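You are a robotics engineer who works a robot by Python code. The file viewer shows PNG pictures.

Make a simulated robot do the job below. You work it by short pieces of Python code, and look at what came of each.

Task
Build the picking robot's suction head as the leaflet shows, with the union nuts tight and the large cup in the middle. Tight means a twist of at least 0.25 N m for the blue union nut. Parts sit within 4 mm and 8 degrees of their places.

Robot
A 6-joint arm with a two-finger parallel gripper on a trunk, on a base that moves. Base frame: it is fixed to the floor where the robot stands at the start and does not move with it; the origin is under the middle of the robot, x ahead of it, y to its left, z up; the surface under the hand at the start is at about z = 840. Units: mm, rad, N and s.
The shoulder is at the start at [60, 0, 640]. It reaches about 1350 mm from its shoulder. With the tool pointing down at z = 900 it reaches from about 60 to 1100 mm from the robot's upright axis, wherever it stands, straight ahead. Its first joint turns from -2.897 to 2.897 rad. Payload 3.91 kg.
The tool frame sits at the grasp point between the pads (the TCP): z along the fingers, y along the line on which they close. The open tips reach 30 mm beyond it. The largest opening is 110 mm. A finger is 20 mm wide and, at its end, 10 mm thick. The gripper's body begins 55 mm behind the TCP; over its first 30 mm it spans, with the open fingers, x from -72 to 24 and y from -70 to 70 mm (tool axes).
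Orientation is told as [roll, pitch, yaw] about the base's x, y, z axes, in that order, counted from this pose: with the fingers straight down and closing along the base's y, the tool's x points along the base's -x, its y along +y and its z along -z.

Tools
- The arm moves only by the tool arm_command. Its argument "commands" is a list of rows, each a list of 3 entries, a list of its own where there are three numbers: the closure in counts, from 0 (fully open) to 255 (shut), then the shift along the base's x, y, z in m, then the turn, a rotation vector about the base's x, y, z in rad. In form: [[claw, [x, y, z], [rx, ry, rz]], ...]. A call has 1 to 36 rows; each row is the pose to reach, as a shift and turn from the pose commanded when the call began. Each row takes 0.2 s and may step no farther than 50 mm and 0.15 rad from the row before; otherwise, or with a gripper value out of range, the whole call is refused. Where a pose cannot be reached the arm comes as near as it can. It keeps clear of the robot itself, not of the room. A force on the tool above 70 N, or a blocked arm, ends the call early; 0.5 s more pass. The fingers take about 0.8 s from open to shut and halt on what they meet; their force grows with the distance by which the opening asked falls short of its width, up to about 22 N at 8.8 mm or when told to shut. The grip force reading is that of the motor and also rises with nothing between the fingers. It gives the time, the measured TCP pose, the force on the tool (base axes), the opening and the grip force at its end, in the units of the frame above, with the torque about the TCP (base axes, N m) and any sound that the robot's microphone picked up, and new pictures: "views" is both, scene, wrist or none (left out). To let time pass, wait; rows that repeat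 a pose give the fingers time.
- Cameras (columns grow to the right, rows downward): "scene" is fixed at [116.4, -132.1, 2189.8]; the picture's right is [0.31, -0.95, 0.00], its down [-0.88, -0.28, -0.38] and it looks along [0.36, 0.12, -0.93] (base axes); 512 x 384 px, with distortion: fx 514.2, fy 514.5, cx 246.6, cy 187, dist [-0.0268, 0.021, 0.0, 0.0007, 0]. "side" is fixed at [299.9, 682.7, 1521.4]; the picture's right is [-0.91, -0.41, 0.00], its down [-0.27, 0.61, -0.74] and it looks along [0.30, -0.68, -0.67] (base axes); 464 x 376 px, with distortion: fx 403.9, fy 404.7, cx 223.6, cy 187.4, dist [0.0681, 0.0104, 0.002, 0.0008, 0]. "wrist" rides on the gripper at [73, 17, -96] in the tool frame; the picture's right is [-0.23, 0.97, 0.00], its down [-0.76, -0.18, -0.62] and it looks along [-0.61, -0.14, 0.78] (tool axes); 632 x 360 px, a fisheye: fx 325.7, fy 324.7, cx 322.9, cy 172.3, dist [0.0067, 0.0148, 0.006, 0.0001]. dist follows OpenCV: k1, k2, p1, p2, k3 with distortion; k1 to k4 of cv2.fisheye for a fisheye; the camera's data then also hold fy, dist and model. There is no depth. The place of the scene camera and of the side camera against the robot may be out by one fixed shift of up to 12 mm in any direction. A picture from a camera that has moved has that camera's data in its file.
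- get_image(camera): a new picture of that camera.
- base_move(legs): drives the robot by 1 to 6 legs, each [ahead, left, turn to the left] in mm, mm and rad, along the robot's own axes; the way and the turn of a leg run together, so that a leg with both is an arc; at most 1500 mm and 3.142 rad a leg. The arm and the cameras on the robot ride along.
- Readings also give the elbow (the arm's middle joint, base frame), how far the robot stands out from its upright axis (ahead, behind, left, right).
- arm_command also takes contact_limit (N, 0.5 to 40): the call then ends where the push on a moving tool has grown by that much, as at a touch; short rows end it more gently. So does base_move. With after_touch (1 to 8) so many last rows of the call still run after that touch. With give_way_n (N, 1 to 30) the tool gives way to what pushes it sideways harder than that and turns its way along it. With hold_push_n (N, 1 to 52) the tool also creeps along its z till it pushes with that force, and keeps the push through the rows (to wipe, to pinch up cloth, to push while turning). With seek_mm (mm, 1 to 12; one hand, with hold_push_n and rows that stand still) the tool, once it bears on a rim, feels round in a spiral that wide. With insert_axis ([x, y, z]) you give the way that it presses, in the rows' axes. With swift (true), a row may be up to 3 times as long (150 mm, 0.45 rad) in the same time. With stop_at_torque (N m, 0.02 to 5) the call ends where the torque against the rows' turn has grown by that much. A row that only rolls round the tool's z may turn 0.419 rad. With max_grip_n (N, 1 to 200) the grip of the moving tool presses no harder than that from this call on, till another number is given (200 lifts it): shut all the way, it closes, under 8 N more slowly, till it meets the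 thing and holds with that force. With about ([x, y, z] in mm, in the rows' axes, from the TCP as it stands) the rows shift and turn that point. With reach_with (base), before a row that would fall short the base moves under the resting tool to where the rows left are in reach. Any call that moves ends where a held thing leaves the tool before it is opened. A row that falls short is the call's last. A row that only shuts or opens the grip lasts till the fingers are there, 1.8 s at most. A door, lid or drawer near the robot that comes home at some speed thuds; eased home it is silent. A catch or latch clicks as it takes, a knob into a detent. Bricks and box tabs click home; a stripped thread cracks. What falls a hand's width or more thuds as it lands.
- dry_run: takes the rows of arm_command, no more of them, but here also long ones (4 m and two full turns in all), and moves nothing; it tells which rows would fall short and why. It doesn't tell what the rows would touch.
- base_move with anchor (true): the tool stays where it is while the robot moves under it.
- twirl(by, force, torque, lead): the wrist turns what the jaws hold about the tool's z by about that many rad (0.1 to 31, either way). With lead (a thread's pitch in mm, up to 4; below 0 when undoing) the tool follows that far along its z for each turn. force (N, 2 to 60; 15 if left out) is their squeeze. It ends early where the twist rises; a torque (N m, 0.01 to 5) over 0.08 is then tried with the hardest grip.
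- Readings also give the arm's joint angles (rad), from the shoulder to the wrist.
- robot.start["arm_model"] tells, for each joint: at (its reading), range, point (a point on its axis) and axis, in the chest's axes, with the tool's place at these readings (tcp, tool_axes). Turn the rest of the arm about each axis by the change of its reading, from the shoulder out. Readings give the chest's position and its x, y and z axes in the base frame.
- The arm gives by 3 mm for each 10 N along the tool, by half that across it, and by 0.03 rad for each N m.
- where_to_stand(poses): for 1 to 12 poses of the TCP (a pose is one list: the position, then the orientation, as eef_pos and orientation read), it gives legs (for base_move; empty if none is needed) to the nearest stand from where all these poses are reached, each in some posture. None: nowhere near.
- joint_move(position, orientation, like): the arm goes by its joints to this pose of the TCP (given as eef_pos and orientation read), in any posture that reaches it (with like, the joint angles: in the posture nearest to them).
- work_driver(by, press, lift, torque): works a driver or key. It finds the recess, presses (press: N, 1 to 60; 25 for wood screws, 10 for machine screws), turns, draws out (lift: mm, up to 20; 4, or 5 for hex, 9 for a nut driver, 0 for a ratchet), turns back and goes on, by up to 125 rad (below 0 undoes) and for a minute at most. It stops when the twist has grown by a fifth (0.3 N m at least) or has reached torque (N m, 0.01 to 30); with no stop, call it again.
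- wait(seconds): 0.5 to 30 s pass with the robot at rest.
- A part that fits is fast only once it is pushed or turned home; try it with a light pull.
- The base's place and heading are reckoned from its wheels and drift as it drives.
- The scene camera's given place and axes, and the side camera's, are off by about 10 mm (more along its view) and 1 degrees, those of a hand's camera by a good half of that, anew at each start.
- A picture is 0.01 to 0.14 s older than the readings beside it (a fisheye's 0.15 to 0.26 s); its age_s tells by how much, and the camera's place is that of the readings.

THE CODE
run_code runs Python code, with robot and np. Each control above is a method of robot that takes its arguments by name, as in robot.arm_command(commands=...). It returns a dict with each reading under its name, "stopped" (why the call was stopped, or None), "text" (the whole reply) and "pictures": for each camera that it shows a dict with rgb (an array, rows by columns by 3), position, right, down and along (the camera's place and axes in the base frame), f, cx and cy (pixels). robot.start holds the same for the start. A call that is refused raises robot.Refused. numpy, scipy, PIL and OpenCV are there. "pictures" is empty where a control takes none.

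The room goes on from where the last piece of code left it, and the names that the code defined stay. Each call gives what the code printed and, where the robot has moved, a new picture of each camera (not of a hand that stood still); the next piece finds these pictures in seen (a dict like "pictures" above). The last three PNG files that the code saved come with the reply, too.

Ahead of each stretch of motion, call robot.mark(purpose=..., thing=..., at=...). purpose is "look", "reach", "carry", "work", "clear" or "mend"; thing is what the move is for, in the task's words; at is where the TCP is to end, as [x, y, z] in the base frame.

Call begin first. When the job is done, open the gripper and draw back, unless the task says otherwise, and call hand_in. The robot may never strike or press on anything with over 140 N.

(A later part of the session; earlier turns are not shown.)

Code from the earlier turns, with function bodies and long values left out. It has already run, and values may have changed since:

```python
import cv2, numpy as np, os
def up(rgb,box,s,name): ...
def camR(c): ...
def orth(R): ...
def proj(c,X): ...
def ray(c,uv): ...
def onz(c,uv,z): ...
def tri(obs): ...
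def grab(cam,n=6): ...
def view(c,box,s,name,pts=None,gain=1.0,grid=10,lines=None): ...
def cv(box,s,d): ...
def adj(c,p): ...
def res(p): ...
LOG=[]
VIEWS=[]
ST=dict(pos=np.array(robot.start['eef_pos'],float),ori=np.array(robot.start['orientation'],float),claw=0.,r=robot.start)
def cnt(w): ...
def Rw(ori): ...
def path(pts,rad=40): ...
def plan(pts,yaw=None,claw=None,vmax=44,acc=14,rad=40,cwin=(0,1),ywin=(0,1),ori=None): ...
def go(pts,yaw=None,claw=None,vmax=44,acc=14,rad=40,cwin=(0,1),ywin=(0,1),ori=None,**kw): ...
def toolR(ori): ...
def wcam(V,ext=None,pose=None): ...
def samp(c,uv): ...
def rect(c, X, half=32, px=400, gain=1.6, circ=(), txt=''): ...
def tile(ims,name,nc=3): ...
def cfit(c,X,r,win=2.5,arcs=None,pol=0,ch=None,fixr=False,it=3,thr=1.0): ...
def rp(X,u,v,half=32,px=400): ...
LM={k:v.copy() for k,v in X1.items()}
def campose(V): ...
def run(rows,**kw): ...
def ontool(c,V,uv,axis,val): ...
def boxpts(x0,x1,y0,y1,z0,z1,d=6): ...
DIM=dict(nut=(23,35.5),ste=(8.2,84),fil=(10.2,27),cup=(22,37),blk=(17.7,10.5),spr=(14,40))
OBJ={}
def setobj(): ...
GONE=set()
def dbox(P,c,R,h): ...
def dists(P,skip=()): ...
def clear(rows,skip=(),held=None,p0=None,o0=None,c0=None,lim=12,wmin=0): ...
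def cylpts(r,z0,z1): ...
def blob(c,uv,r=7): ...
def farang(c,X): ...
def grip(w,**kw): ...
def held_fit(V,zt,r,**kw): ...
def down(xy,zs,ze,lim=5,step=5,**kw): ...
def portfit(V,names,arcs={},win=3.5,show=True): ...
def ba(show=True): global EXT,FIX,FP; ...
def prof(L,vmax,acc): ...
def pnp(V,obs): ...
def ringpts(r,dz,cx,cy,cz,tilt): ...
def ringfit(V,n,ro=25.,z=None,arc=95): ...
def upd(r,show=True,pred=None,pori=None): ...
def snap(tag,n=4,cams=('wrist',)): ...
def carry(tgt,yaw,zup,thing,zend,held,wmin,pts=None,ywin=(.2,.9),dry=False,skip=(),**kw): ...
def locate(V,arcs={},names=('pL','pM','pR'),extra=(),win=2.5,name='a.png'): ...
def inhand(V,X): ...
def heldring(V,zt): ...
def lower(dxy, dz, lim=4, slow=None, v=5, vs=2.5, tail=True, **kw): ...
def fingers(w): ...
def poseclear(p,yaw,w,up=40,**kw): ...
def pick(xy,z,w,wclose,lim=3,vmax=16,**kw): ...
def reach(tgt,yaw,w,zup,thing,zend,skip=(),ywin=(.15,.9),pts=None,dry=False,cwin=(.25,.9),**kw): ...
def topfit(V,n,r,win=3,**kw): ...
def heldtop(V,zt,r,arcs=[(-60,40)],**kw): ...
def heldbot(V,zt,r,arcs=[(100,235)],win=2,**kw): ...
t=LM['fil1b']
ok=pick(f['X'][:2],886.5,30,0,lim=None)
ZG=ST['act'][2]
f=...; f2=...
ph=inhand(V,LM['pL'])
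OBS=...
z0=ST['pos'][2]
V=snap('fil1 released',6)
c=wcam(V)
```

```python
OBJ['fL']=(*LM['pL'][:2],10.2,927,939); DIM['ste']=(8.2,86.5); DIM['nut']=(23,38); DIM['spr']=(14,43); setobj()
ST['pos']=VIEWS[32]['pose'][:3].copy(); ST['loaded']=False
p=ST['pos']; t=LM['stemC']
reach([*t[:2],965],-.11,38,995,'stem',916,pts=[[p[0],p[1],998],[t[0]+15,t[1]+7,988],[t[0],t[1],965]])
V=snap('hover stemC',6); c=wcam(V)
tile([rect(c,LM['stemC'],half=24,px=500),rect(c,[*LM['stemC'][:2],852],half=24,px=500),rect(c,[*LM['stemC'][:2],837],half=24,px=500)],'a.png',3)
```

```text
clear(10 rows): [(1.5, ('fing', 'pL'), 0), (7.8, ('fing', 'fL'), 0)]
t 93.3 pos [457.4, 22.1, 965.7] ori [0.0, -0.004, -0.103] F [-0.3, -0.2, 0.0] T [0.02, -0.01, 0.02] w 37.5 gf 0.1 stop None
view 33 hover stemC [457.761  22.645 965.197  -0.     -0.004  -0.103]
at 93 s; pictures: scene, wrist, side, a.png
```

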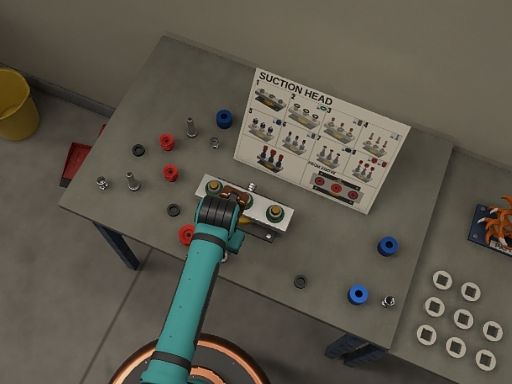

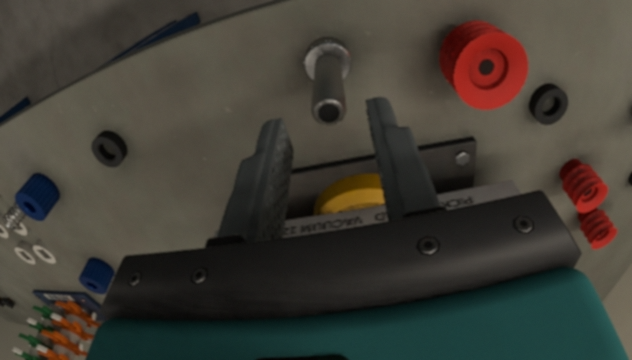

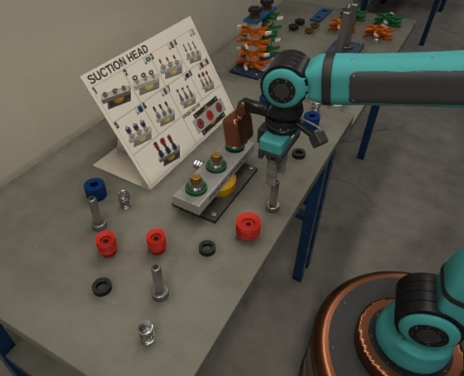

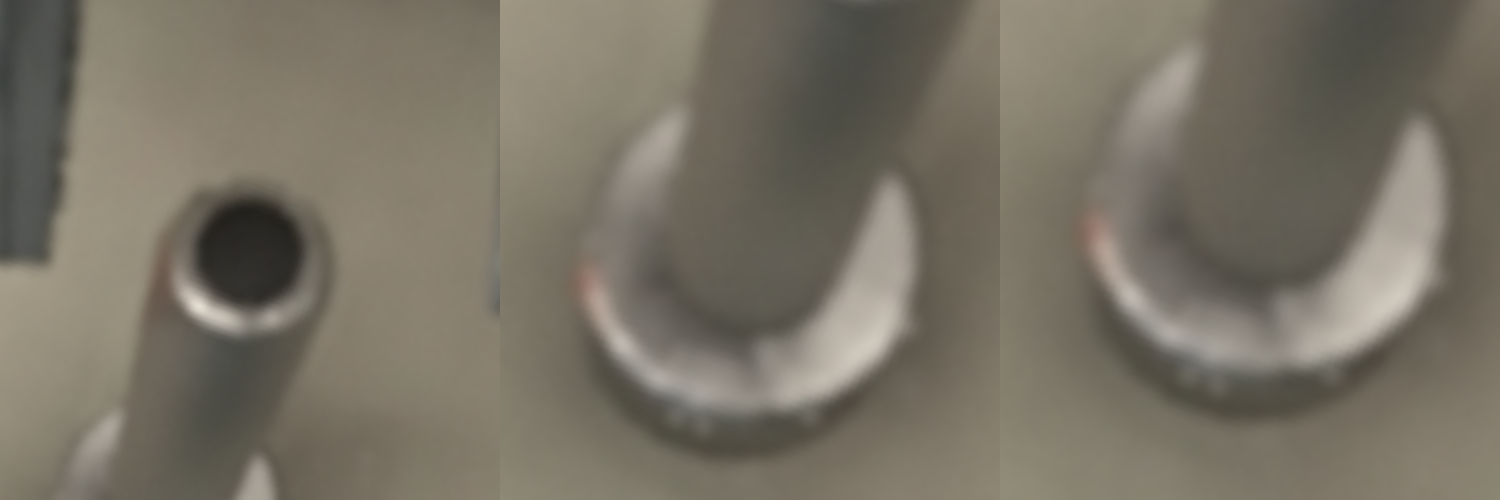

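```python
def discfit(c,X,r=5.3,win=3):
    f=cfit(c,X,r,win=win,pol=1,it=4); print('disc',f['X'].round(2),round(f['r'],2),f['n'],f['N']); return f
f=discfit(c,LM['stemC'])
OBS+=[(33,'stemC',f['uv'],.4),(33,'cupL',np.array([486,67.]),.8),(33,'scrNL',np.array([462.5,158.5]),.8),(33,'blk2',np.array([550,105.]),1.2),(33,'blk3',np.array([108,150.5]),1.2)]
ST['pos']=V['pose'][:3].copy()
ok=pick(f['X'][:2],916,30,0,lim=None,vmax=20); ZG=ST['act'][2]
V=snap('grip stemC',3); ct=wcam(V,pose=np.zeros(6)); g=discfit(ct,[0,0,923.5-ZG])
GONE.add('stemC'); setobj()
STEMH=np.vstack([cylpts(8,-7,65),cylpts(16,64,79)])
if ok and 14<ST['r']['grip_width']<18:
    p=ST['pos']; tg=[LM['pR'][0],LM['pR'][1],1027]
    r=carry(tg,-.11,1003,'stem to right port',1006,STEMH,16,pts=[[p[0],p[1],1010],[tg[0]-25,tg[1]+15,1042],tg],vmax=36,acc=10,rad=40)
    V=snap('stemC over pR',6); c=wcam(V); ct=wcam(V,pose=np.zeros(6))
    view(c,(160,0,632,240),2,'b.png',gain=1.4,grid=20)
    tile([rect(ct,[0,0,923.5-ZG],half=24,px=500),rect(ct,[0,0,852-ZG],half=24,px=500),rect(c,LM['pR'],half=32,px=500)],'a.png',3)
```

```text
disc [457.44  23.17 923.53] 5.35 82 90
t 94.8 pos [457.7, 23.4, 915.6] ori [0.0, -0.002, -0.103] F [0.4, -0.9, -0.7] T [-0.01, -0.02, -0.02] w 30.4 gf 0.1 stop None
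t 95.3 pos [457.2, 23.1, 915.7] ori [0.005, -0.006, -0.103] F [0.5, 0.0, -0.6] T [0.02, 0.03, -0.01] w 17.4 gf 22.5 stop None
    {'mean force': [-0.17, 0.48, 0.23]}
view 34 grip stemC [457.207  23.809 915.703   0.004  -0.007  -0.102]
disc [ 1.32 -0.29  7.7 ] 5.32 81 90
clear(13 rows): [(1.7, ('held', 'table'), 0), (10.5, ('held', 'fR'), 11)]
t 98.4 pos [599.5, -83.0, 1026.8] ori [0.002, -0.007, -0.104] F [0.9, -0.3, -1.2] T [0.0, -0.02, -0.04] w 17.4 gf 21.6 stop None
view 35 stemC over pR [ 599.77   -83.068 1027.372    0.002   -0.006   -0.103]
at 98 s; pictures: scene, wrist, side, b.png, a.png
```

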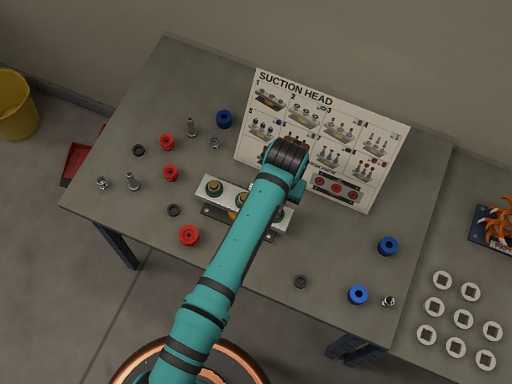

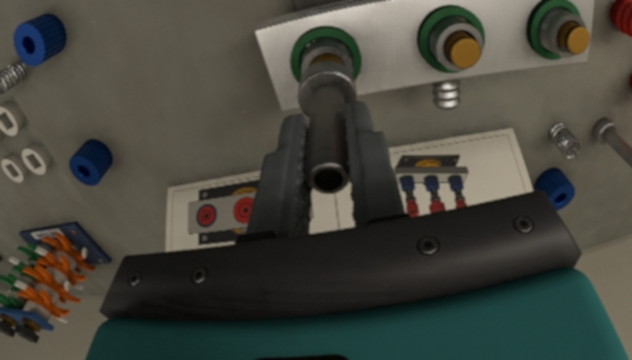

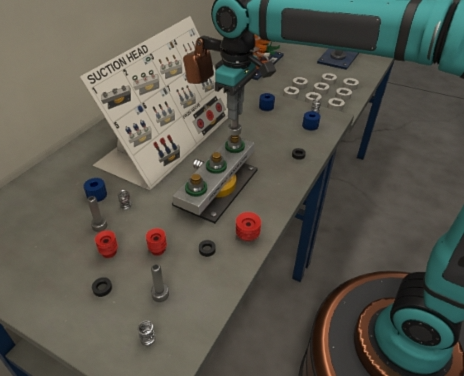

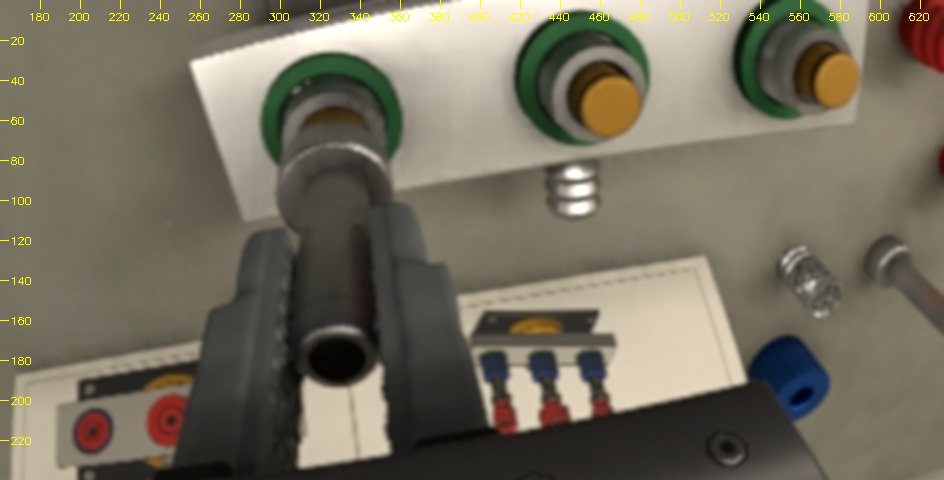

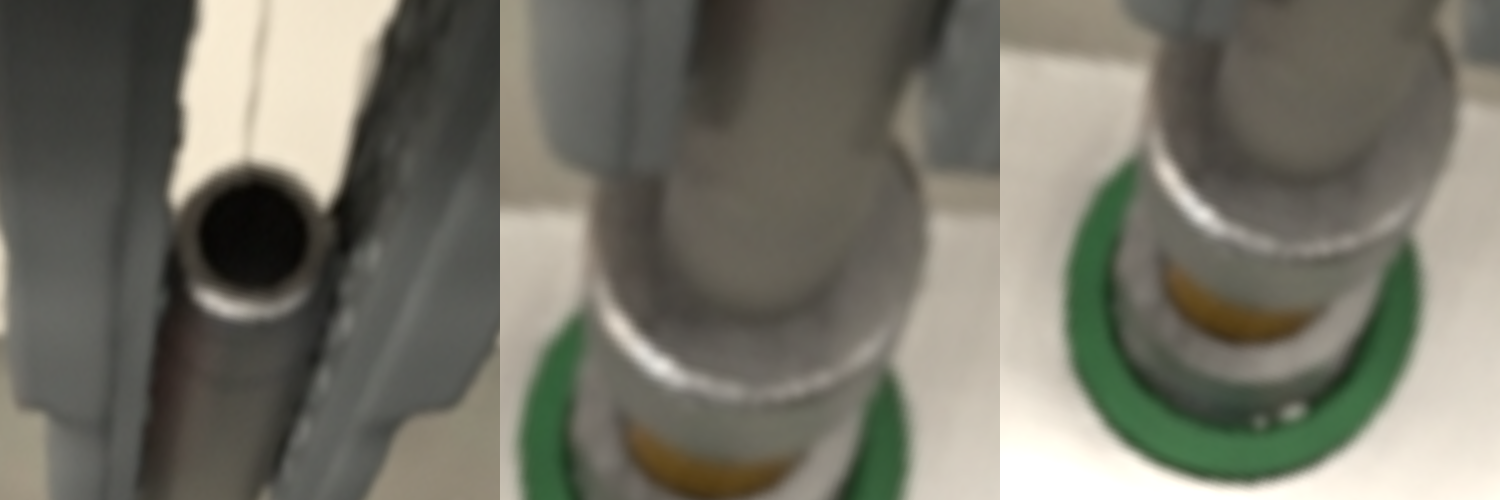

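```python
ARC={'pL':[(110,300)],'pM':[(60,280)],'pR':[(115,225)]}
def portarc(V,n,win=2,half=95):
    c=wcam(V); a=farang(c,LM[n])+180
    f=cfit(c,LM[n],16.6,arcs=[(a-half,a+half)],win=win,fixr=True,it=4); print(n,(f['X']-LM[n]).round(2),f['n'],f['N']); return f
def filfit(V,n):
    c=wcam(V); X=np.r_[LM[n][:2],938.8]; a=farang(c,X); f=cfit(c,X,10.15,arcs=[(a-100,a+100)],win=3,fixr=True,pol=-1,ch=[1,0,-1]); print('filter',n,(f['X']-X).round(2),f['n'],f['N']); return f
V=VIEWS[35]
F={n:portarc(V,n,half=h) for n,h in(('pM',120),('pL',110),('pR',60))}
pnp(V,[(LM[n],F[n]['uv'],.4 if n!='pR' else .7) for n in F]); c=wcam(V)
for n in('pM','pL'): filfit(V,n)
for i in(22,25,32):
    W=VIEWS[i]; print(i); 
    try: a=portarc(W,'pR',half=80); b=filfit(W,'pR'); print('  filter rel',(b['X']-a['X']).round(2))
    except Exception as e: print(e)
g=discfit(c,[*V['pose'][:2],V['pose'][2]+923.5-ZG]); print('top - port',(g['X']-LM['pR']).round(2))
zf=V['pose'][2]+852-ZG
h=cfit(c,[*g['X'][:2],zf],16.2,arcs=[(-110,-40),(60,100)],win=1.5,fixr=True); print('flange - port',(h['X']-LM['pR']).round(2),h['n'],h['N'])
tile([rect(c,LM[n],circ=[(*LM[n][:2],16.6)]) for n in F]+[rect(c,[*LM['pR'][:2],zf],circ=[(*g['X'][:2],16.2)],half=24)],'a.png',4)
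```

```text
pM [-0.45 -0.63  0.  ] 43 60
pL [-0.35 -0.83  0.  ] 33 55
pR [-0.35 -0.36  0.  ] 24 30
pose [ 600.009  -82.6   1027.739    0.003   -0.006   -0.102] d [ 0.239  0.467  0.367  0.    -0.     0.   ] res [ 0.1  0.2  0.1 -0.2 -0.2  0. ]
filter pM [ 0.29 -0.47  0.  ] 50 50
filter pL [-0.54  0.04  0.  ] 50 50
22
pR [-2.33  1.3   0.  ] 16 40
filter pR [0.53 0.03 0.  ] 42 50
  filter rel [ 2.86 -1.27 10.98]
25
pR [-0.35  0.23  0.  ] 38 40
filter pR [ 0.16 -0.58  0.  ] 50 50
  filter rel [ 0.51 -0.8  10.98]
32
pR [-0.23  0.37  0.  ] 23 40
filter pR [ 0.1  -0.32  0.  ] 38 50
  filter rel [ 0.33 -0.69 10.98]
disc [ 601.53  -82.97 1035.44] 6.73 60 90
top - port [  2.37  -0.39 107.61]
flange - port [ 2.71 -0.9  36.11] 21 28
at 98 s; pictures: a.png
```

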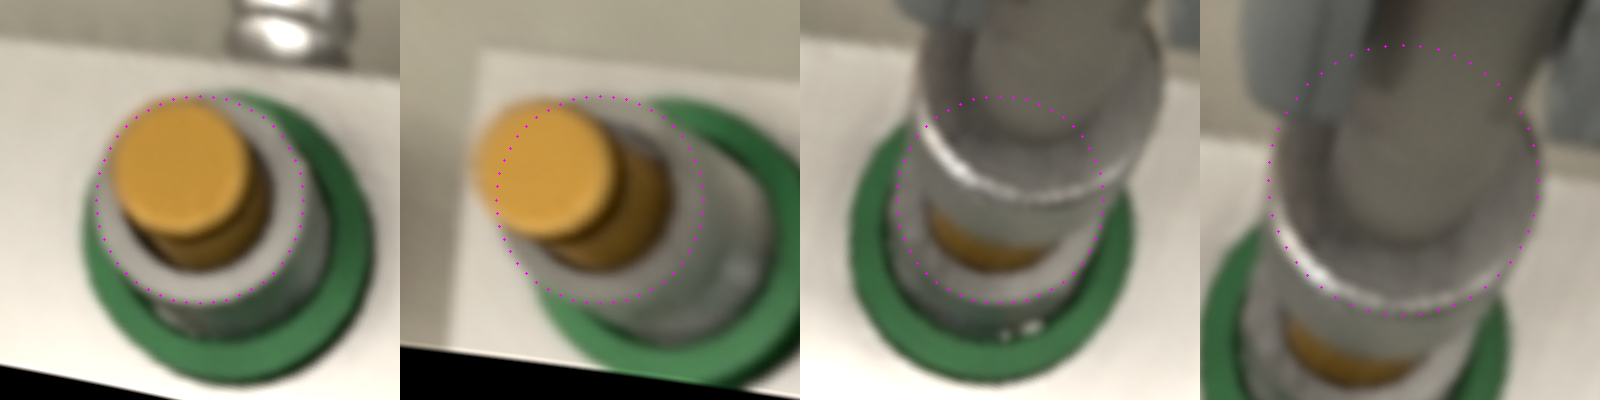

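```python
ST['pos']=V['pose'][:3].copy(); z0=ST['pos'][2]
r=lower([-2.0,0.0],23,lim=4,slow=(9,13),vs=3)
print('went',z0-ST['act'][2])
V=snap('stemC down',6,('wrist','side')); c=wcam(V)
view(c,(240,20,420,200),5,'a.png',gain=1.5,grid=20)
view(V['side'],(180,110,270,200),8,'b.png',gain=1.2)
```

```text
t 100.0 pos [596.9, -81.4, 1005.5] ori [0.002, -0.007, -0.104] F [0.7, -1.1, 1.3] T [-0.05, 0.05, -0.04] w 17.4 gf 21.5 stop None
went 22.73377060367011
view 36 stemC down [ 597.306  -82.011 1004.828    0.003   -0.006   -0.103]
at 100 s; pictures: scene, wrist, side, a.png, b.png
```

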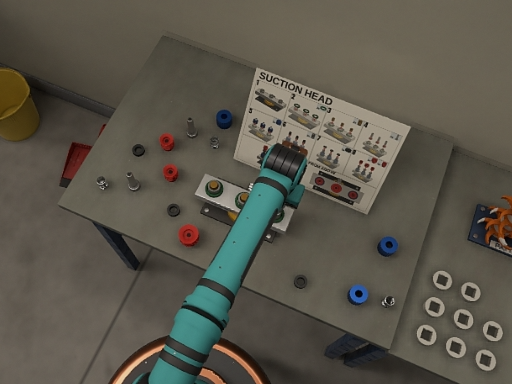

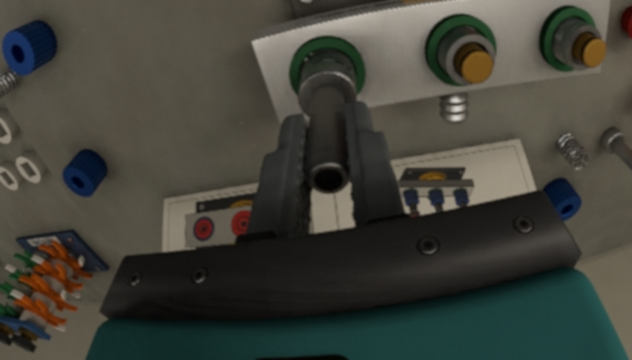

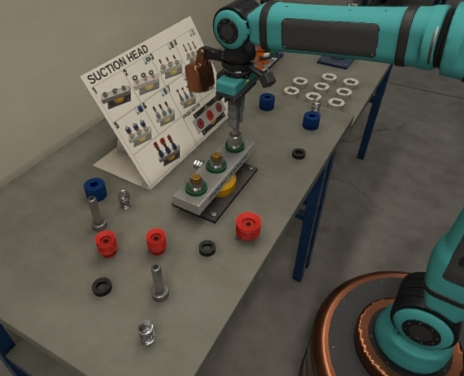

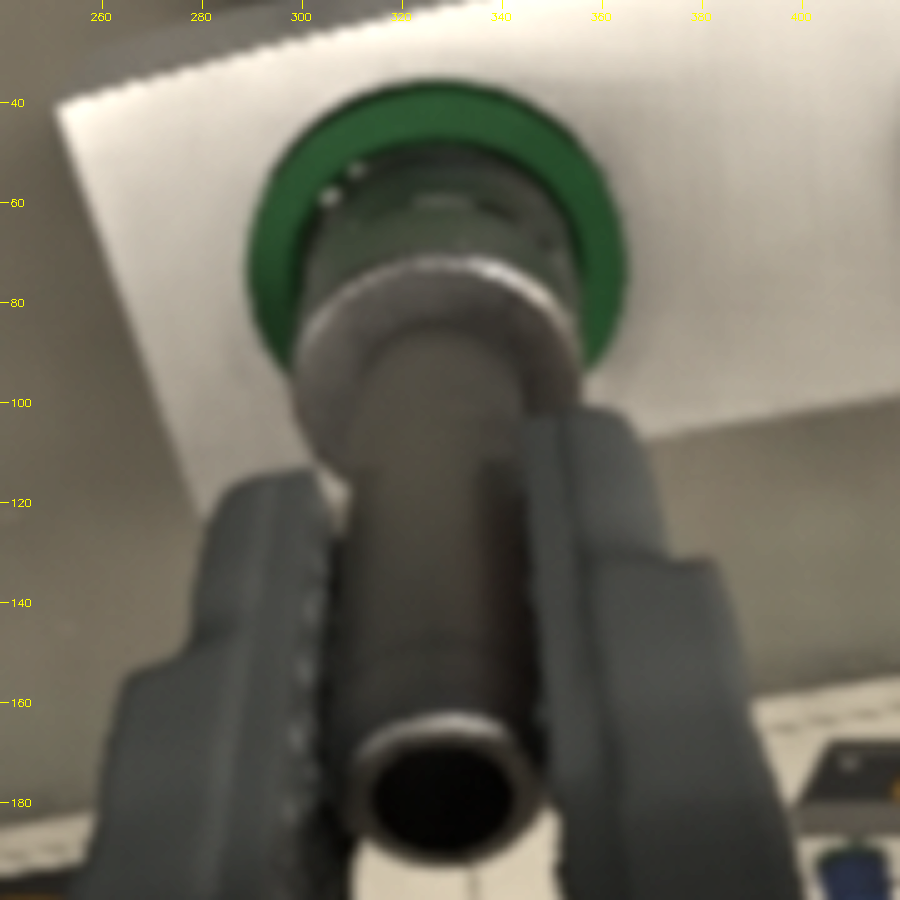

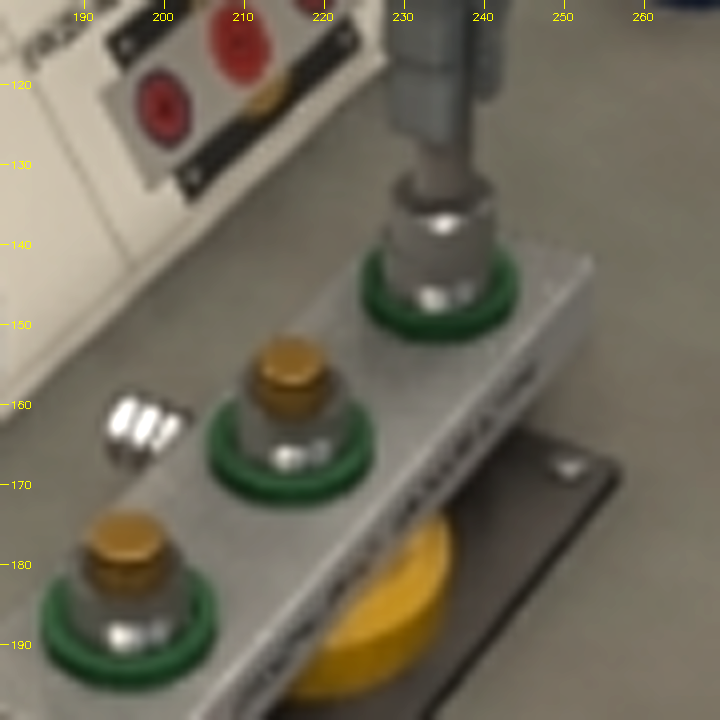

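```python
robot.mark(purpose='clear',thing='stem',at=[598,-82,1005]); grip(38)
OBJ['sR']=(*LM['pR'][:2],9,927,1014); OBJ['sRf']=(*LM['pR'][:2],16.5,927,943)
V=snap('stemC released',4); c=wcam(V); im0=rect(c,[*LM['pR'][:2],1013.5],half=24)
p=ST['pos']; t=LM['stemB']
reach([*t[:2],965],-.11,38,995,'second stem',916,pts=[[p[0],p[1],1068],[t[0]+2,t[1]-50,1010],[t[0],t[1],965]],rad=18)
V=snap('hover stemB',6); c=wcam(V)
f=discfit(c,LM['stemB'])
tile([im0,rect(c,LM['stemB'],half=24,circ=[(*f['X'][:2],f['r'])]),rect(c,[*LM['stemB'][:2],852],half=24,circ=[(*f['X'][:2],16.2)])],'a.png',3)
```

```text
t 100.6 pos [596.8, -83.8, 1003.6] ori [0.002, -0.007, -0.104] F [0.5, 0.5, -0.4] T [-0.04, -0.01, -0.01] w 37.6 gf 0.1 stop None
    {'mean force': [-0.02, -0.38, 0.94]}
view 37 stemC released [ 597.41   -83.108 1003.627    0.002   -0.006   -0.103]
clear(16 rows): [(6.1, ('fing', 'sR'), 2)]
t 104.0 pos [582.1, 332.4, 964.4] ori [-0.001, -0.005, -0.099] F [0.7, -0.4, 1.1] T [-0.01, 0.01, -0.03] w 37.6 gf 0.0 stop None
view 38 hover stemB [582.284 331.76  964.676   0.     -0.005  -0.1  ]
disc [581.5  332.41 923.6 ] 5.41 81 90
at 104 s; pictures: scene, wrist, side, a.png
```

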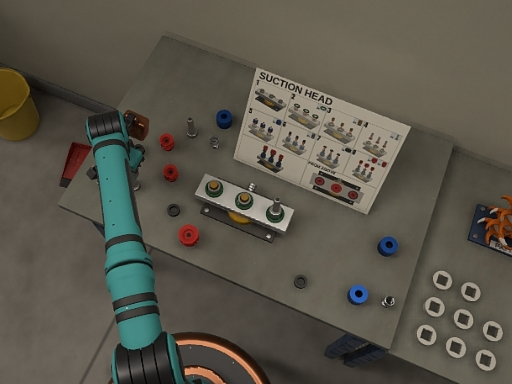

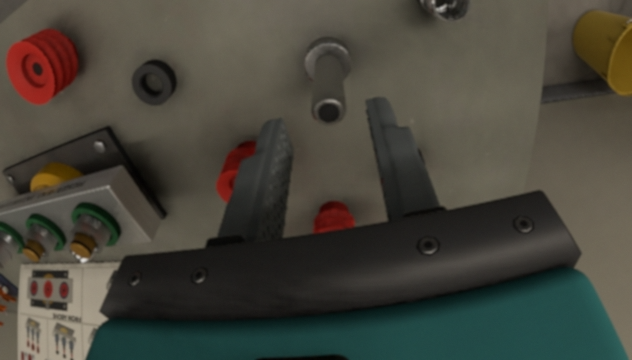

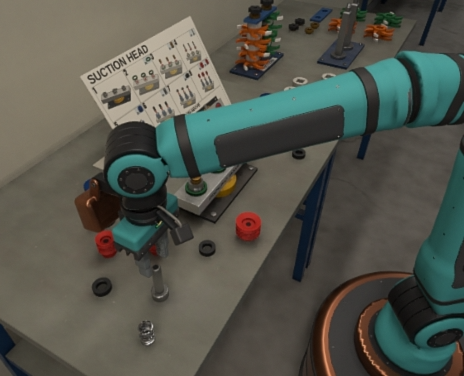

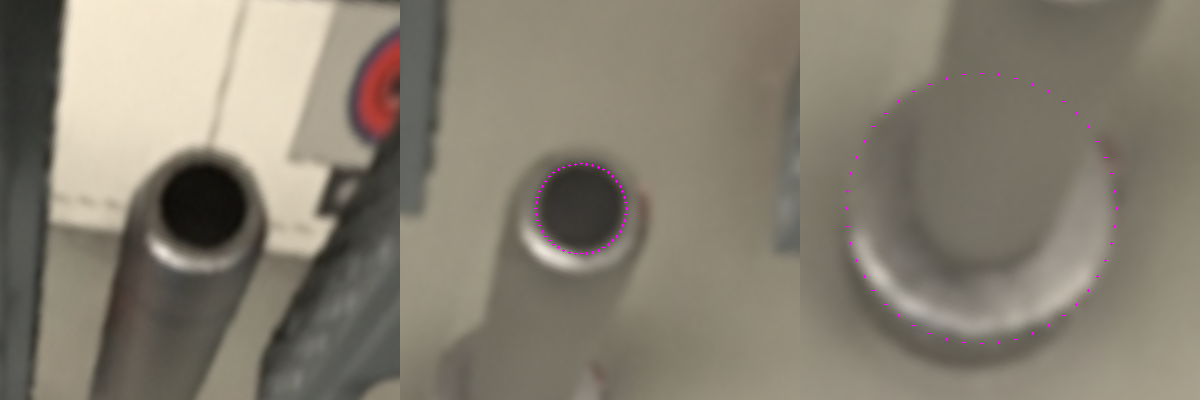

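```python
OBS+=[(38,'stemB',f['uv'],.4),(38,'cupL',np.array([37.5,69.]),1.),(38,'scrNL',np.array([99,146.]),1.),(38,'blk2',np.array([152,85.]),1.2)]
ST['pos']=V['pose'][:3].copy()
def stemhover(V,port,ZG,arcs):
    F={n:portarc(V,n,half=h) for n,h in arcs}
    pnp(V,[(LM[n],F[n]['uv'],.4 if h>70 else .7) for n,h in arcs]); c=wcam(V)
    g=cfit(c,[*(V['pose'][:2]+[.5,-.3]),V['pose'][2]+923.5-ZG],5.33,win=1.5,pol=1,fixr=True,it=4); print('top - port',(g['X']-LM[port]).round(2),g['n'],g['N'],'in hand',inhand(V,g['X']).round(2))
    zf=V['pose'][2]+852-ZG
    h=cfit(c,[*g['X'][:2],zf],16.2,arcs=[(-110,-40),(60,100)],win=1.5,fixr=True); print('flange - port',(h['X']-LM[port]).round(2),h['n'],h['N'])
    tile([rect(c,LM[n],circ=[(*LM[n][:2],16.6)]) for n in F]+[rect(c,[*LM[port][:2],zf],circ=[(*g['X'][:2],16.2)],half=24),rect(c,g['X'],circ=[(*g['X'][:2],5.33)],half=24)],'a.png',3)
    ST['pos']=V['pose'][:3].copy(); return g,h
ok=pick(f['X'][:2]+[.3,0],916,30,0,lim=None,vmax=20); ZG=ST['act'][2]
GONE.add('stemB'); setobj()
if ok and 15<ST['r']['grip_width']<19:
    p=ST['pos']; tg=[LM['pM'][0]-.5,LM['pM'][1],1027]
    r=carry(tg,-.11,1003,'stem to middle port',1005,STEMH,17,pts=[[p[0],p[1],1020],[tg[0]-3,tg[1]+25,1046],tg],vmax=36,acc=10,rad=40)
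    V=snap('stemB over pM',6)
    if not r['stopped']: g,h=stemhover(V,'pM',ZG,(('pM',60),('pL',120)))
```

```text
t 106.2 pos [582.3, 332.1, 916.2] ori [-0.002, -0.002, -0.102] F [-0.3, 0.1, -0.5] T [-0.02, 0.01, 0.0] w 30.3 gf 0.0 stop None
t 106.8 pos [582.3, 331.7, 916.5] ori [0.001, -0.006, -0.1] F [-0.2, -0.2, -0.2] T [0.02, -0.03, 0.0] w 17.3 gf 22.0 stop None
    {'mean force': [0.3, -0.14, 0.27]}
clear(17 rows): [(2.2, ('held', 'table'), 0), (10.3, ('held', 'fM'), 16)]
t 111.3 pos [608.6, 7.0, 1027.5] ori [0.003, -0.008, -0.102] F [0.7, 0.1, -0.8] T [0.0, 0.03, 0.01] w 17.3 gf 22.2 stop None
view 39 stemB over pM [ 609.013    6.634 1026.639    0.004   -0.008   -0.102]
pM [0.89 0.77 0.  ] 18 30
pL [0.54 0.89 0.  ] 48 60
pose [ 608.434    5.81  1026.502    0.004   -0.008   -0.102] d [-0.58  -0.825 -0.138  0.     0.    -0.   ] res [-0.1 -0.5 -0.   0.3]
top - port [  0.82  -1.63 105.96] 57 90 in hand [ 1.55 -0.4   7.27]
flange - port [ 1.53 -1.96 34.46] 22 28
at 111 s; pictures: scene, wrist, side, a.png
```

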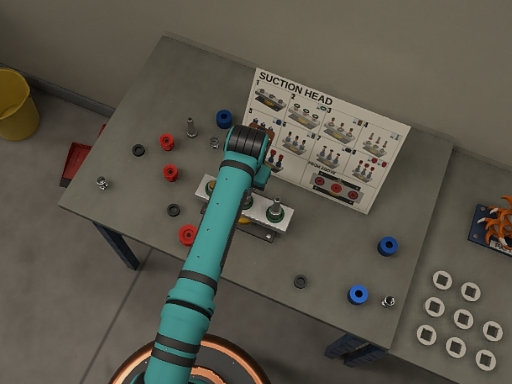

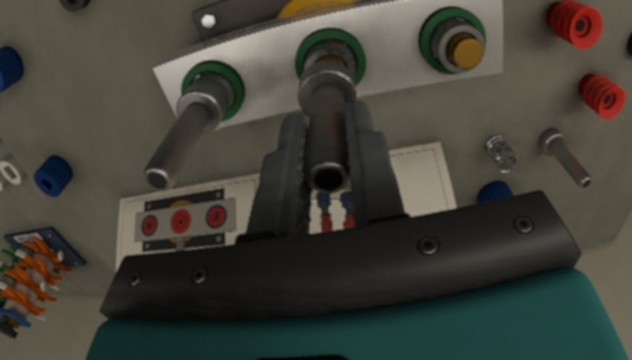

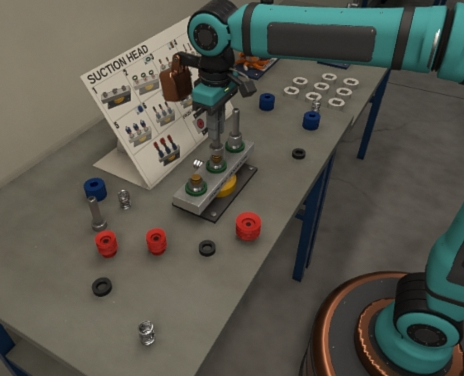

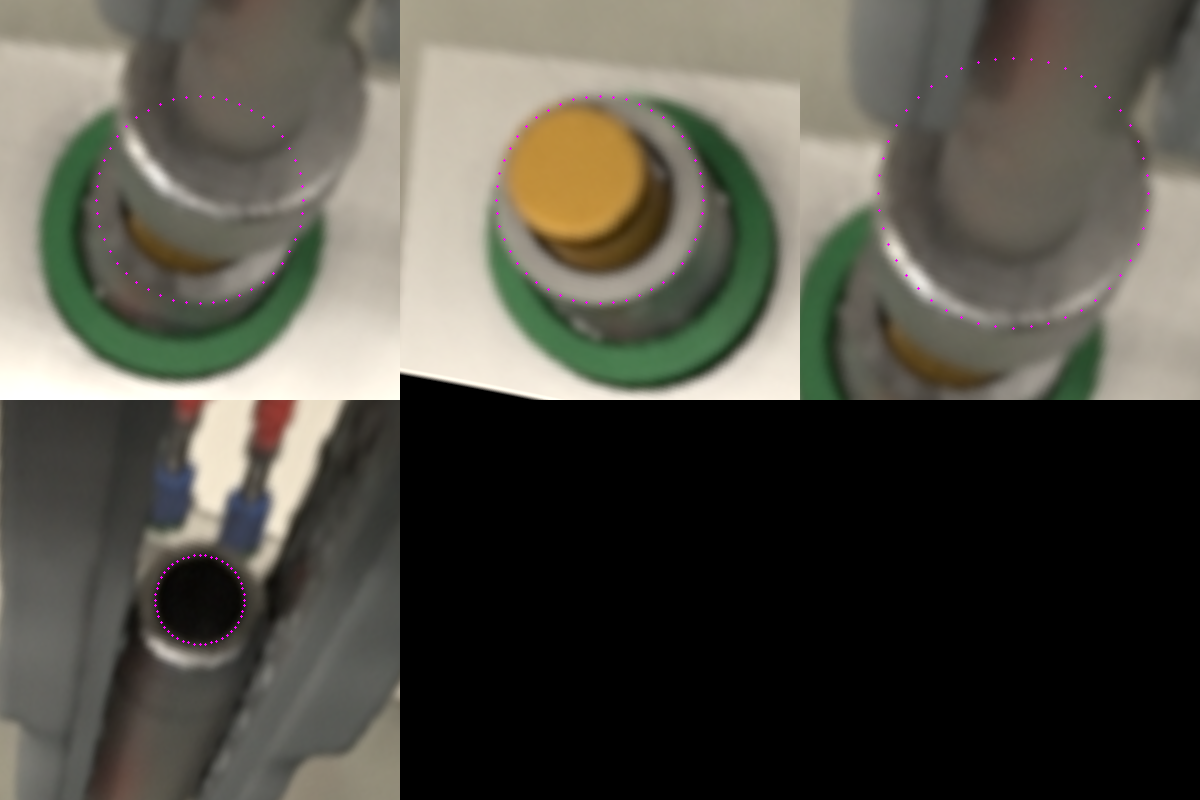

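```python
z0=ST['pos'][2]
r=lower([-1.05,1.3],z0-1004.3,lim=4,slow=(8,12),vs=3)
print('went',z0-ST['act'][2])
if ST['act'][2]<1008 and (LOG[-1]['eef_pos'][2]<1008):
    robot.mark(purpose='clear',thing='stem',at=[608,7,1005]); grip(38)
V=snap('stemB released',4,('wrist','side')); c=wcam(V)
view(c,(120,0,520,220),3,'a.png',gain=1.5,grid=20)
```

```text
t 112.8 pos [606.0, 6.7, 1005.7] ori [0.005, -0.005, -0.104] F [0.4, 0.6, 2.2] T [-0.01, -0.07, 0.0] w 17.3 gf 21.4 stop None
went 20.80172953159058
t 113.4 pos [606.5, 7.2, 1004.1] ori [0.005, -0.005, -0.104] F [0.0, 0.2, 0.1] T [-0.01, -0.02, 0.01] w 37.9 gf 0.1 stop None
    {'mean force': [0.26, 0.0, 1.17]}
view 40 stemB released [ 606.78     7.337 1004.063    0.004   -0.005   -0.102]
at 113 s; pictures: scene, wrist, side, a.png
```

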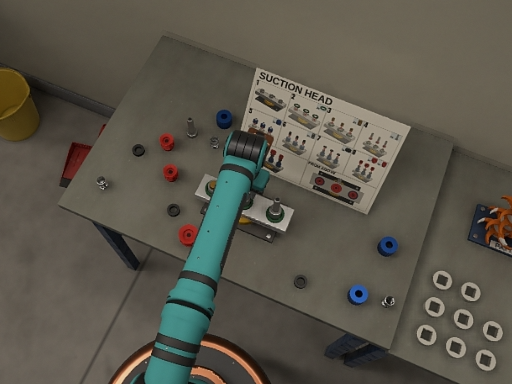

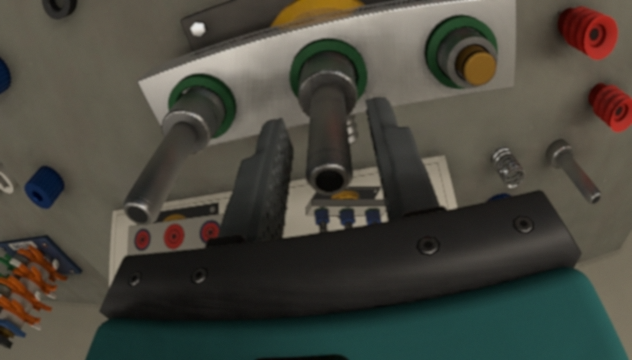

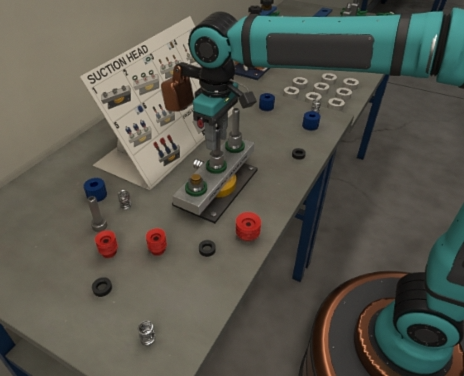

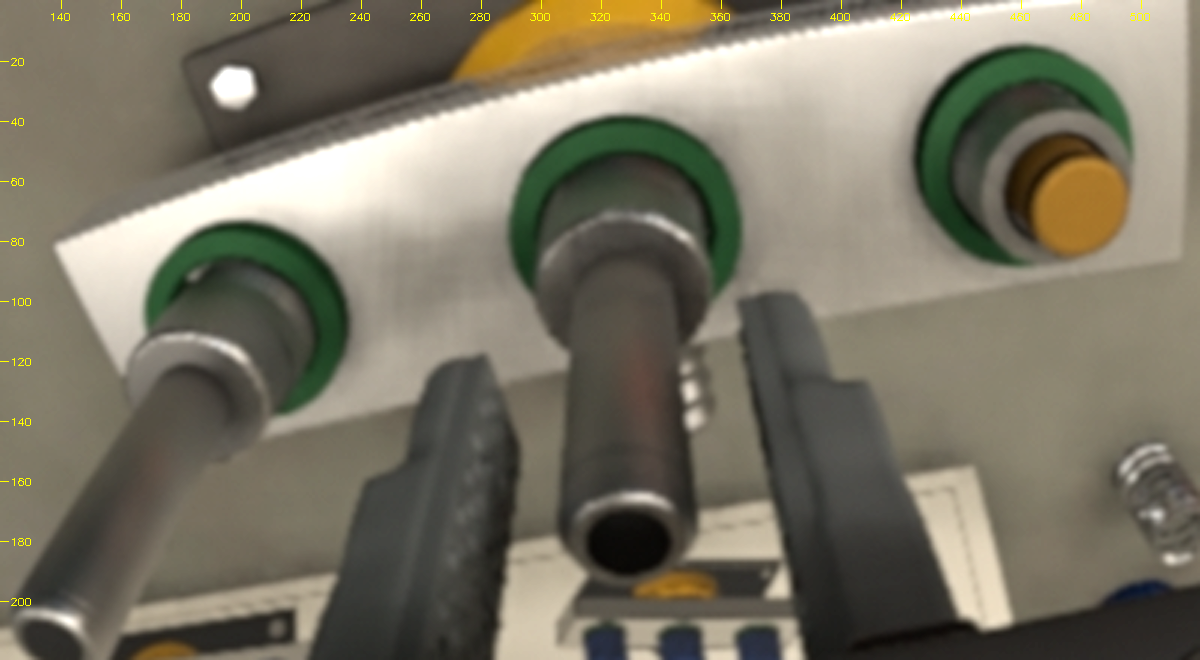

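```python
OBJ['sM']=(*LM['pM'][:2],9,927,1014); OBJ['sMf']=(*LM['pM'][:2],16.5,927,943)
p=ST['pos']; t=LM['stemA']
reach([*t[:2],965],0.05,38,995,'third stem',916,pts=[[p[0],p[1],1068],[t[0]-45,t[1]-25,1010],[t[0],t[1],965]],rad=18)
V=snap('hover stemA',6); c=wcam(V)
f=discfit(c,LM['stemA'])
tile([rect(c,LM['stemA'],half=24,circ=[(*f['X'][:2],f['r'])]),rect(c,[*LM['stemA'][:2],852],half=24,circ=[(*f['X'][:2],16.2)]),rect(c,LM['nut1']),rect(c,LM['spr2'])],'a.png',4)
```

```text
clear(14 rows): [(7.4, ('fing', 'sM'), 2)]
t 117.0 pos [796.7, 231.1, 964.3] ori [0.001, -0.004, 0.058] F [-0.3, -0.7, 0.4] T [0.02, 0.0, 0.01] w 37.9 gf 0.1 stop None
view 41 hover stemA [796.449 231.569 964.737   0.003  -0.004   0.057]
disc [796.24 230.5  923.58] 5.58 77 90
at 117 s; pictures: scene, wrist, side, a.png
```

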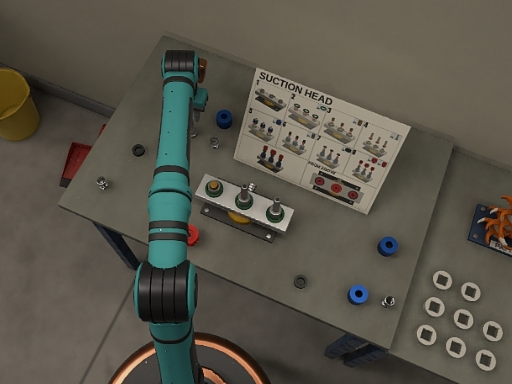

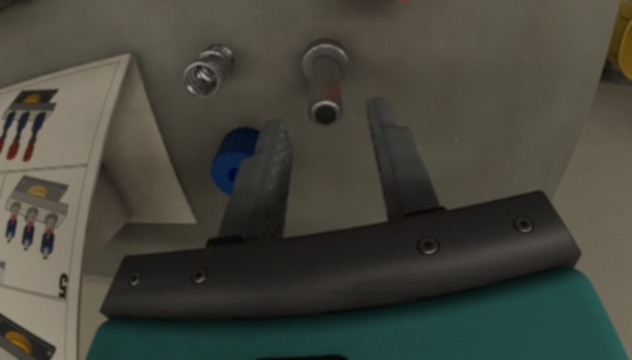

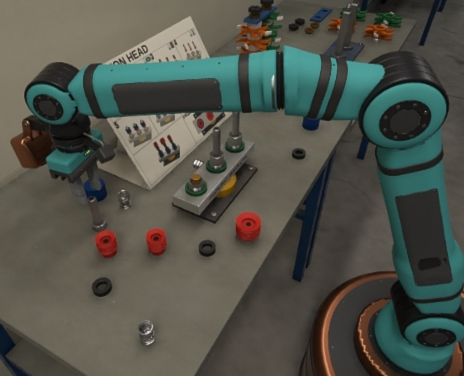

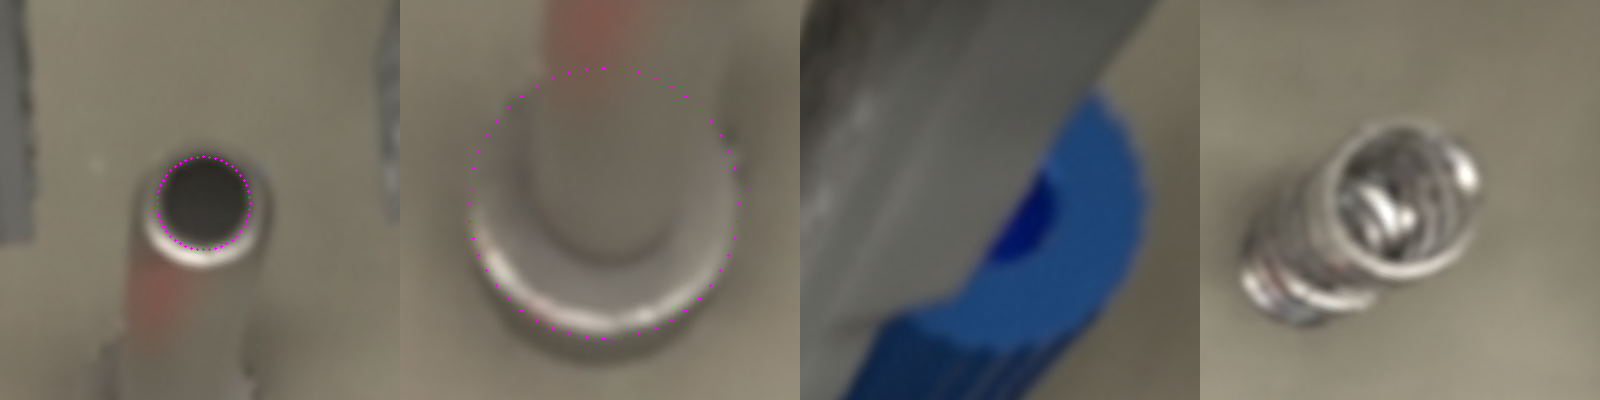

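```python
OBS+=[(41,'stemA',f['uv'],.4),(41,'lfL',np.array([131.5,54.]),1.),(41,'spr2',proj(c,rp(LM['spr2'],205,198))[0],.8)]
print('leaflet foot',onz(c,[(196,223),(131,222)],838).round(0))
ST['pos']=V['pose'][:3].copy()
ok=pick(f['X'][:2]+[.3,0],916,30,0,lim=None,vmax=20); ZG=ST['act'][2]
GONE.add('stemA'); setobj()
if ok and 15<ST['r']['grip_width']<19:
    p=ST['pos']; tg=[LM['pL'][0]-1,LM['pL'][1],1027]
    r=carry(tg,-.11,1003,'stem to left port',1005,STEMH,17,pts=[[p[0],p[1],1020],[tg[0]+20,tg[1]+16,1046],tg],vmax=36,acc=10,rad=40)
    V=snap('stemA over pL',6)
    if not r['stopped']:
        c=wcam(V); F={'pL':portarc(V,'pL',half=60)}
        view(c,(60,0,460,220),3,'b.png',gain=1.5,grid=20,pts=proj(c,[LM[n] for n in('scrNR','scrNL','mFL','mNL','mNR','mFR','lfL')]))
```

```text
leaflet foot [[945.  59. 838.]
 [934. -30. 838.]]
t 119.2 pos [796.2, 228.4, 916.5] ori [0.0, -0.006, 0.058] F [-0.1, 0.5, -1.8] T [-0.03, 0.02, -0.01] w 30.8 gf 0.0 stop None
t 119.7 pos [796.2, 228.9, 916.7] ori [-0.002, -0.005, 0.057] F [-0.5, 0.6, -0.1] T [-0.03, 0.0, 0.01] w 17.3 gf 21.7 stop None
    {'mean force': [-0.15, -0.32, 0.05]}
clear(15 rows): [(2.2, ('held', 'table'), 0), (10.2, ('held', 'fL'), 14)]
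t 123.0 pos [618.3, 95.9, 1026.4] ori [0.002, 0.001, -0.104] F [-0.4, -0.3, -2.4] T [-0.04, -0.01, 0.02] w 17.3 gf 22.2 stop None
view 42 stemA over pL [ 618.222   96.46  1026.603    0.002    0.001   -0.103]
pL [-1.66  0.01  0.  ] 20 30
at 123 s; pictures: scene, wrist, side, b.png
```

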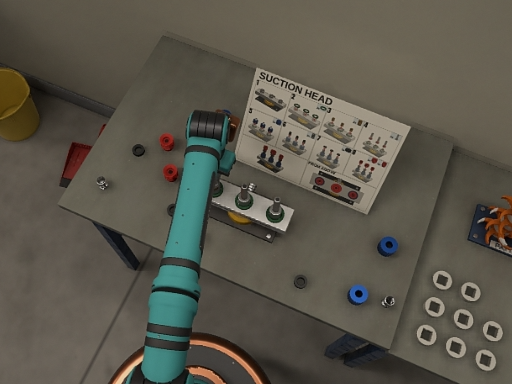

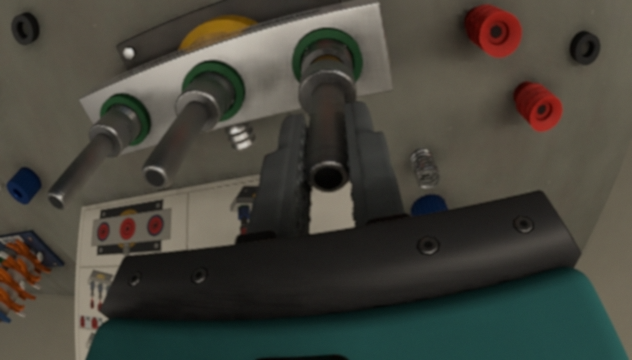

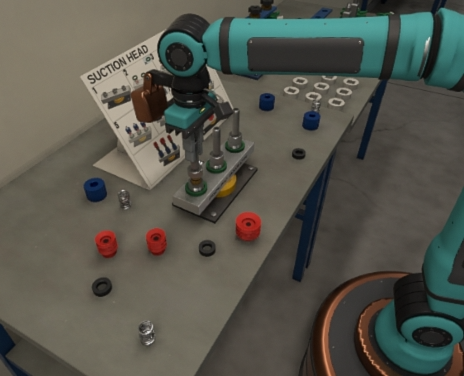

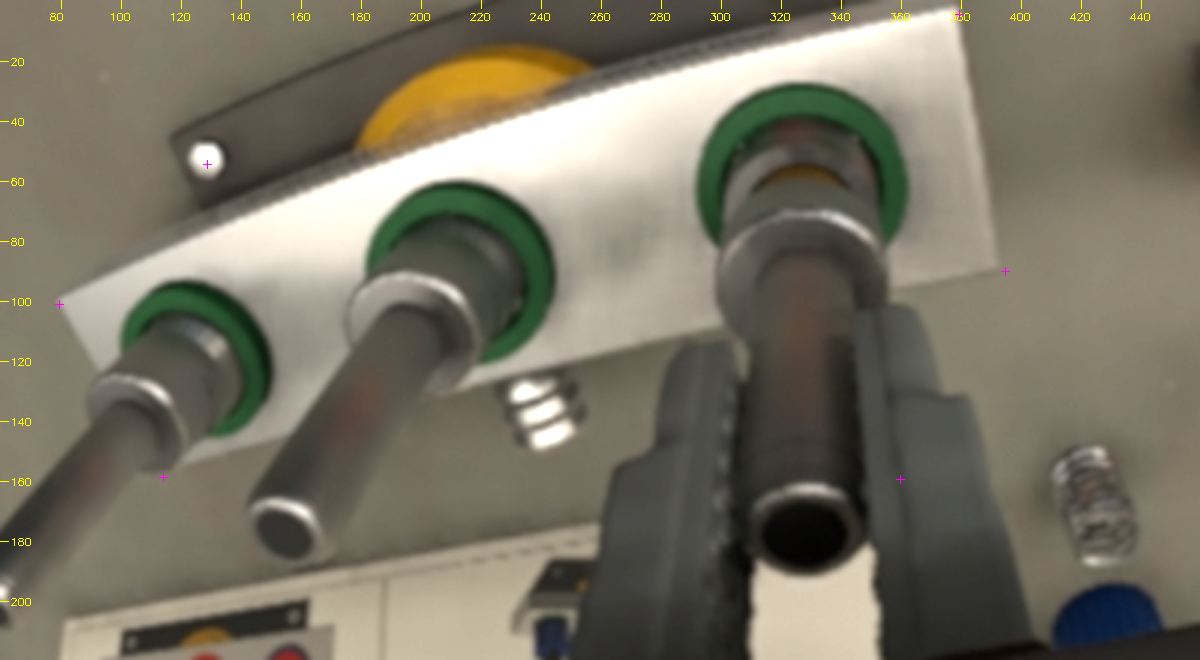

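```python
def gfit(V,n,X=None,win=2.5,half=80):
    c=wcam(V); X=np.r_[LM['p'+n][:2],903.] if X is None else X; a=farang(c,X)+180
    return cfit(c,X,25.,arcs=[(a-half,a+half)],win=win,fixr=True,pol=1,ch=[1,-.6,.6],it=4)
G={}
for n in'LMR':
    L=[]
    for i in(20,24,31,35,39):
        f=gfit(VIEWS[i],n)
        if f and f['n']>.7*f['N']: L.append(f['X']); print(n,i,(f['X']-LM['p'+n]).round(2),f['n'],f['N'])
    G[n]=np.median(L,0)
print(G)
def ringpose(V,names='LMR',extra=()):
    ob=[]
    for n in names:
        f=gfit(V,n,G[n],win=3)
        if f and f['n']>.6*f['N']: ob.append((G[n],f['uv'],.45))
        else: print('ring',n,'not used')
    return pnp(V,ob+list(extra))
V=VIEWS[42]
ringpose(V,extra=[(LM['scrNR'],np.array([128.2,52.7]),.8)])
g,h=stemhover(V,'pL',ZG,(('pL',60),))
```

```text
L 20 [  0.85   1.48 -24.81] 40 40
L 24 [  0.88   0.71 -24.81] 40 40
L 31 [  0.61   0.16 -24.81] 40 40
L 39 [  1.05   0.96 -24.81] 40 40
M 20 [  1.29   1.44 -24.82] 40 41
M 24 [  1.11   0.6  -24.82] 40 40
M 31 [  0.89  -0.18 -24.82] 40 40
M 35 [  1.4    1.35 -24.82] 41 41
M 39 [  1.43   1.03 -24.82] 40 40
R 20 [  0.47  -0.66 -24.82] 40 40
R 24 [  0.26  -1.57 -24.82] 40 40
R 31 [ -0.08  -2.48 -24.82] 34 40
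R 35 [  0.55  -0.78 -24.82] 40 40
R 39 [  0.52  -0.95 -24.82] 39 40
{'L': array([619.78952352,  97.1132295 , 903.        ]), 'M': array([610.3505122 ,   7.88366364, 903.        ]), 'R': array([599.63482333, -83.52486175, 903.        ])}
pose [ 619.821   97.319 1026.87     0.001    0.001   -0.102] d [ 1.599  0.859  0.267 -0.001 -0.     0.001] res [-0.1 -0.3  0.5 -0.   0.2  0.4 -1.   0.4]
pL [0.04 0.71 0.  ] 20 30
pose [ 619.774   96.653 1026.887    0.001    0.001   -0.102] d [-0.048 -0.666  0.017 -0.    -0.     0.   ] res [-0.1  0. ]
top - port [  0.84   0.26 106.22] 39 90 in hand [-0.   -0.11  7.14]
flange - port [ 0.83 -0.08 34.72] 22 28
at 123 s; pictures: a.png
```

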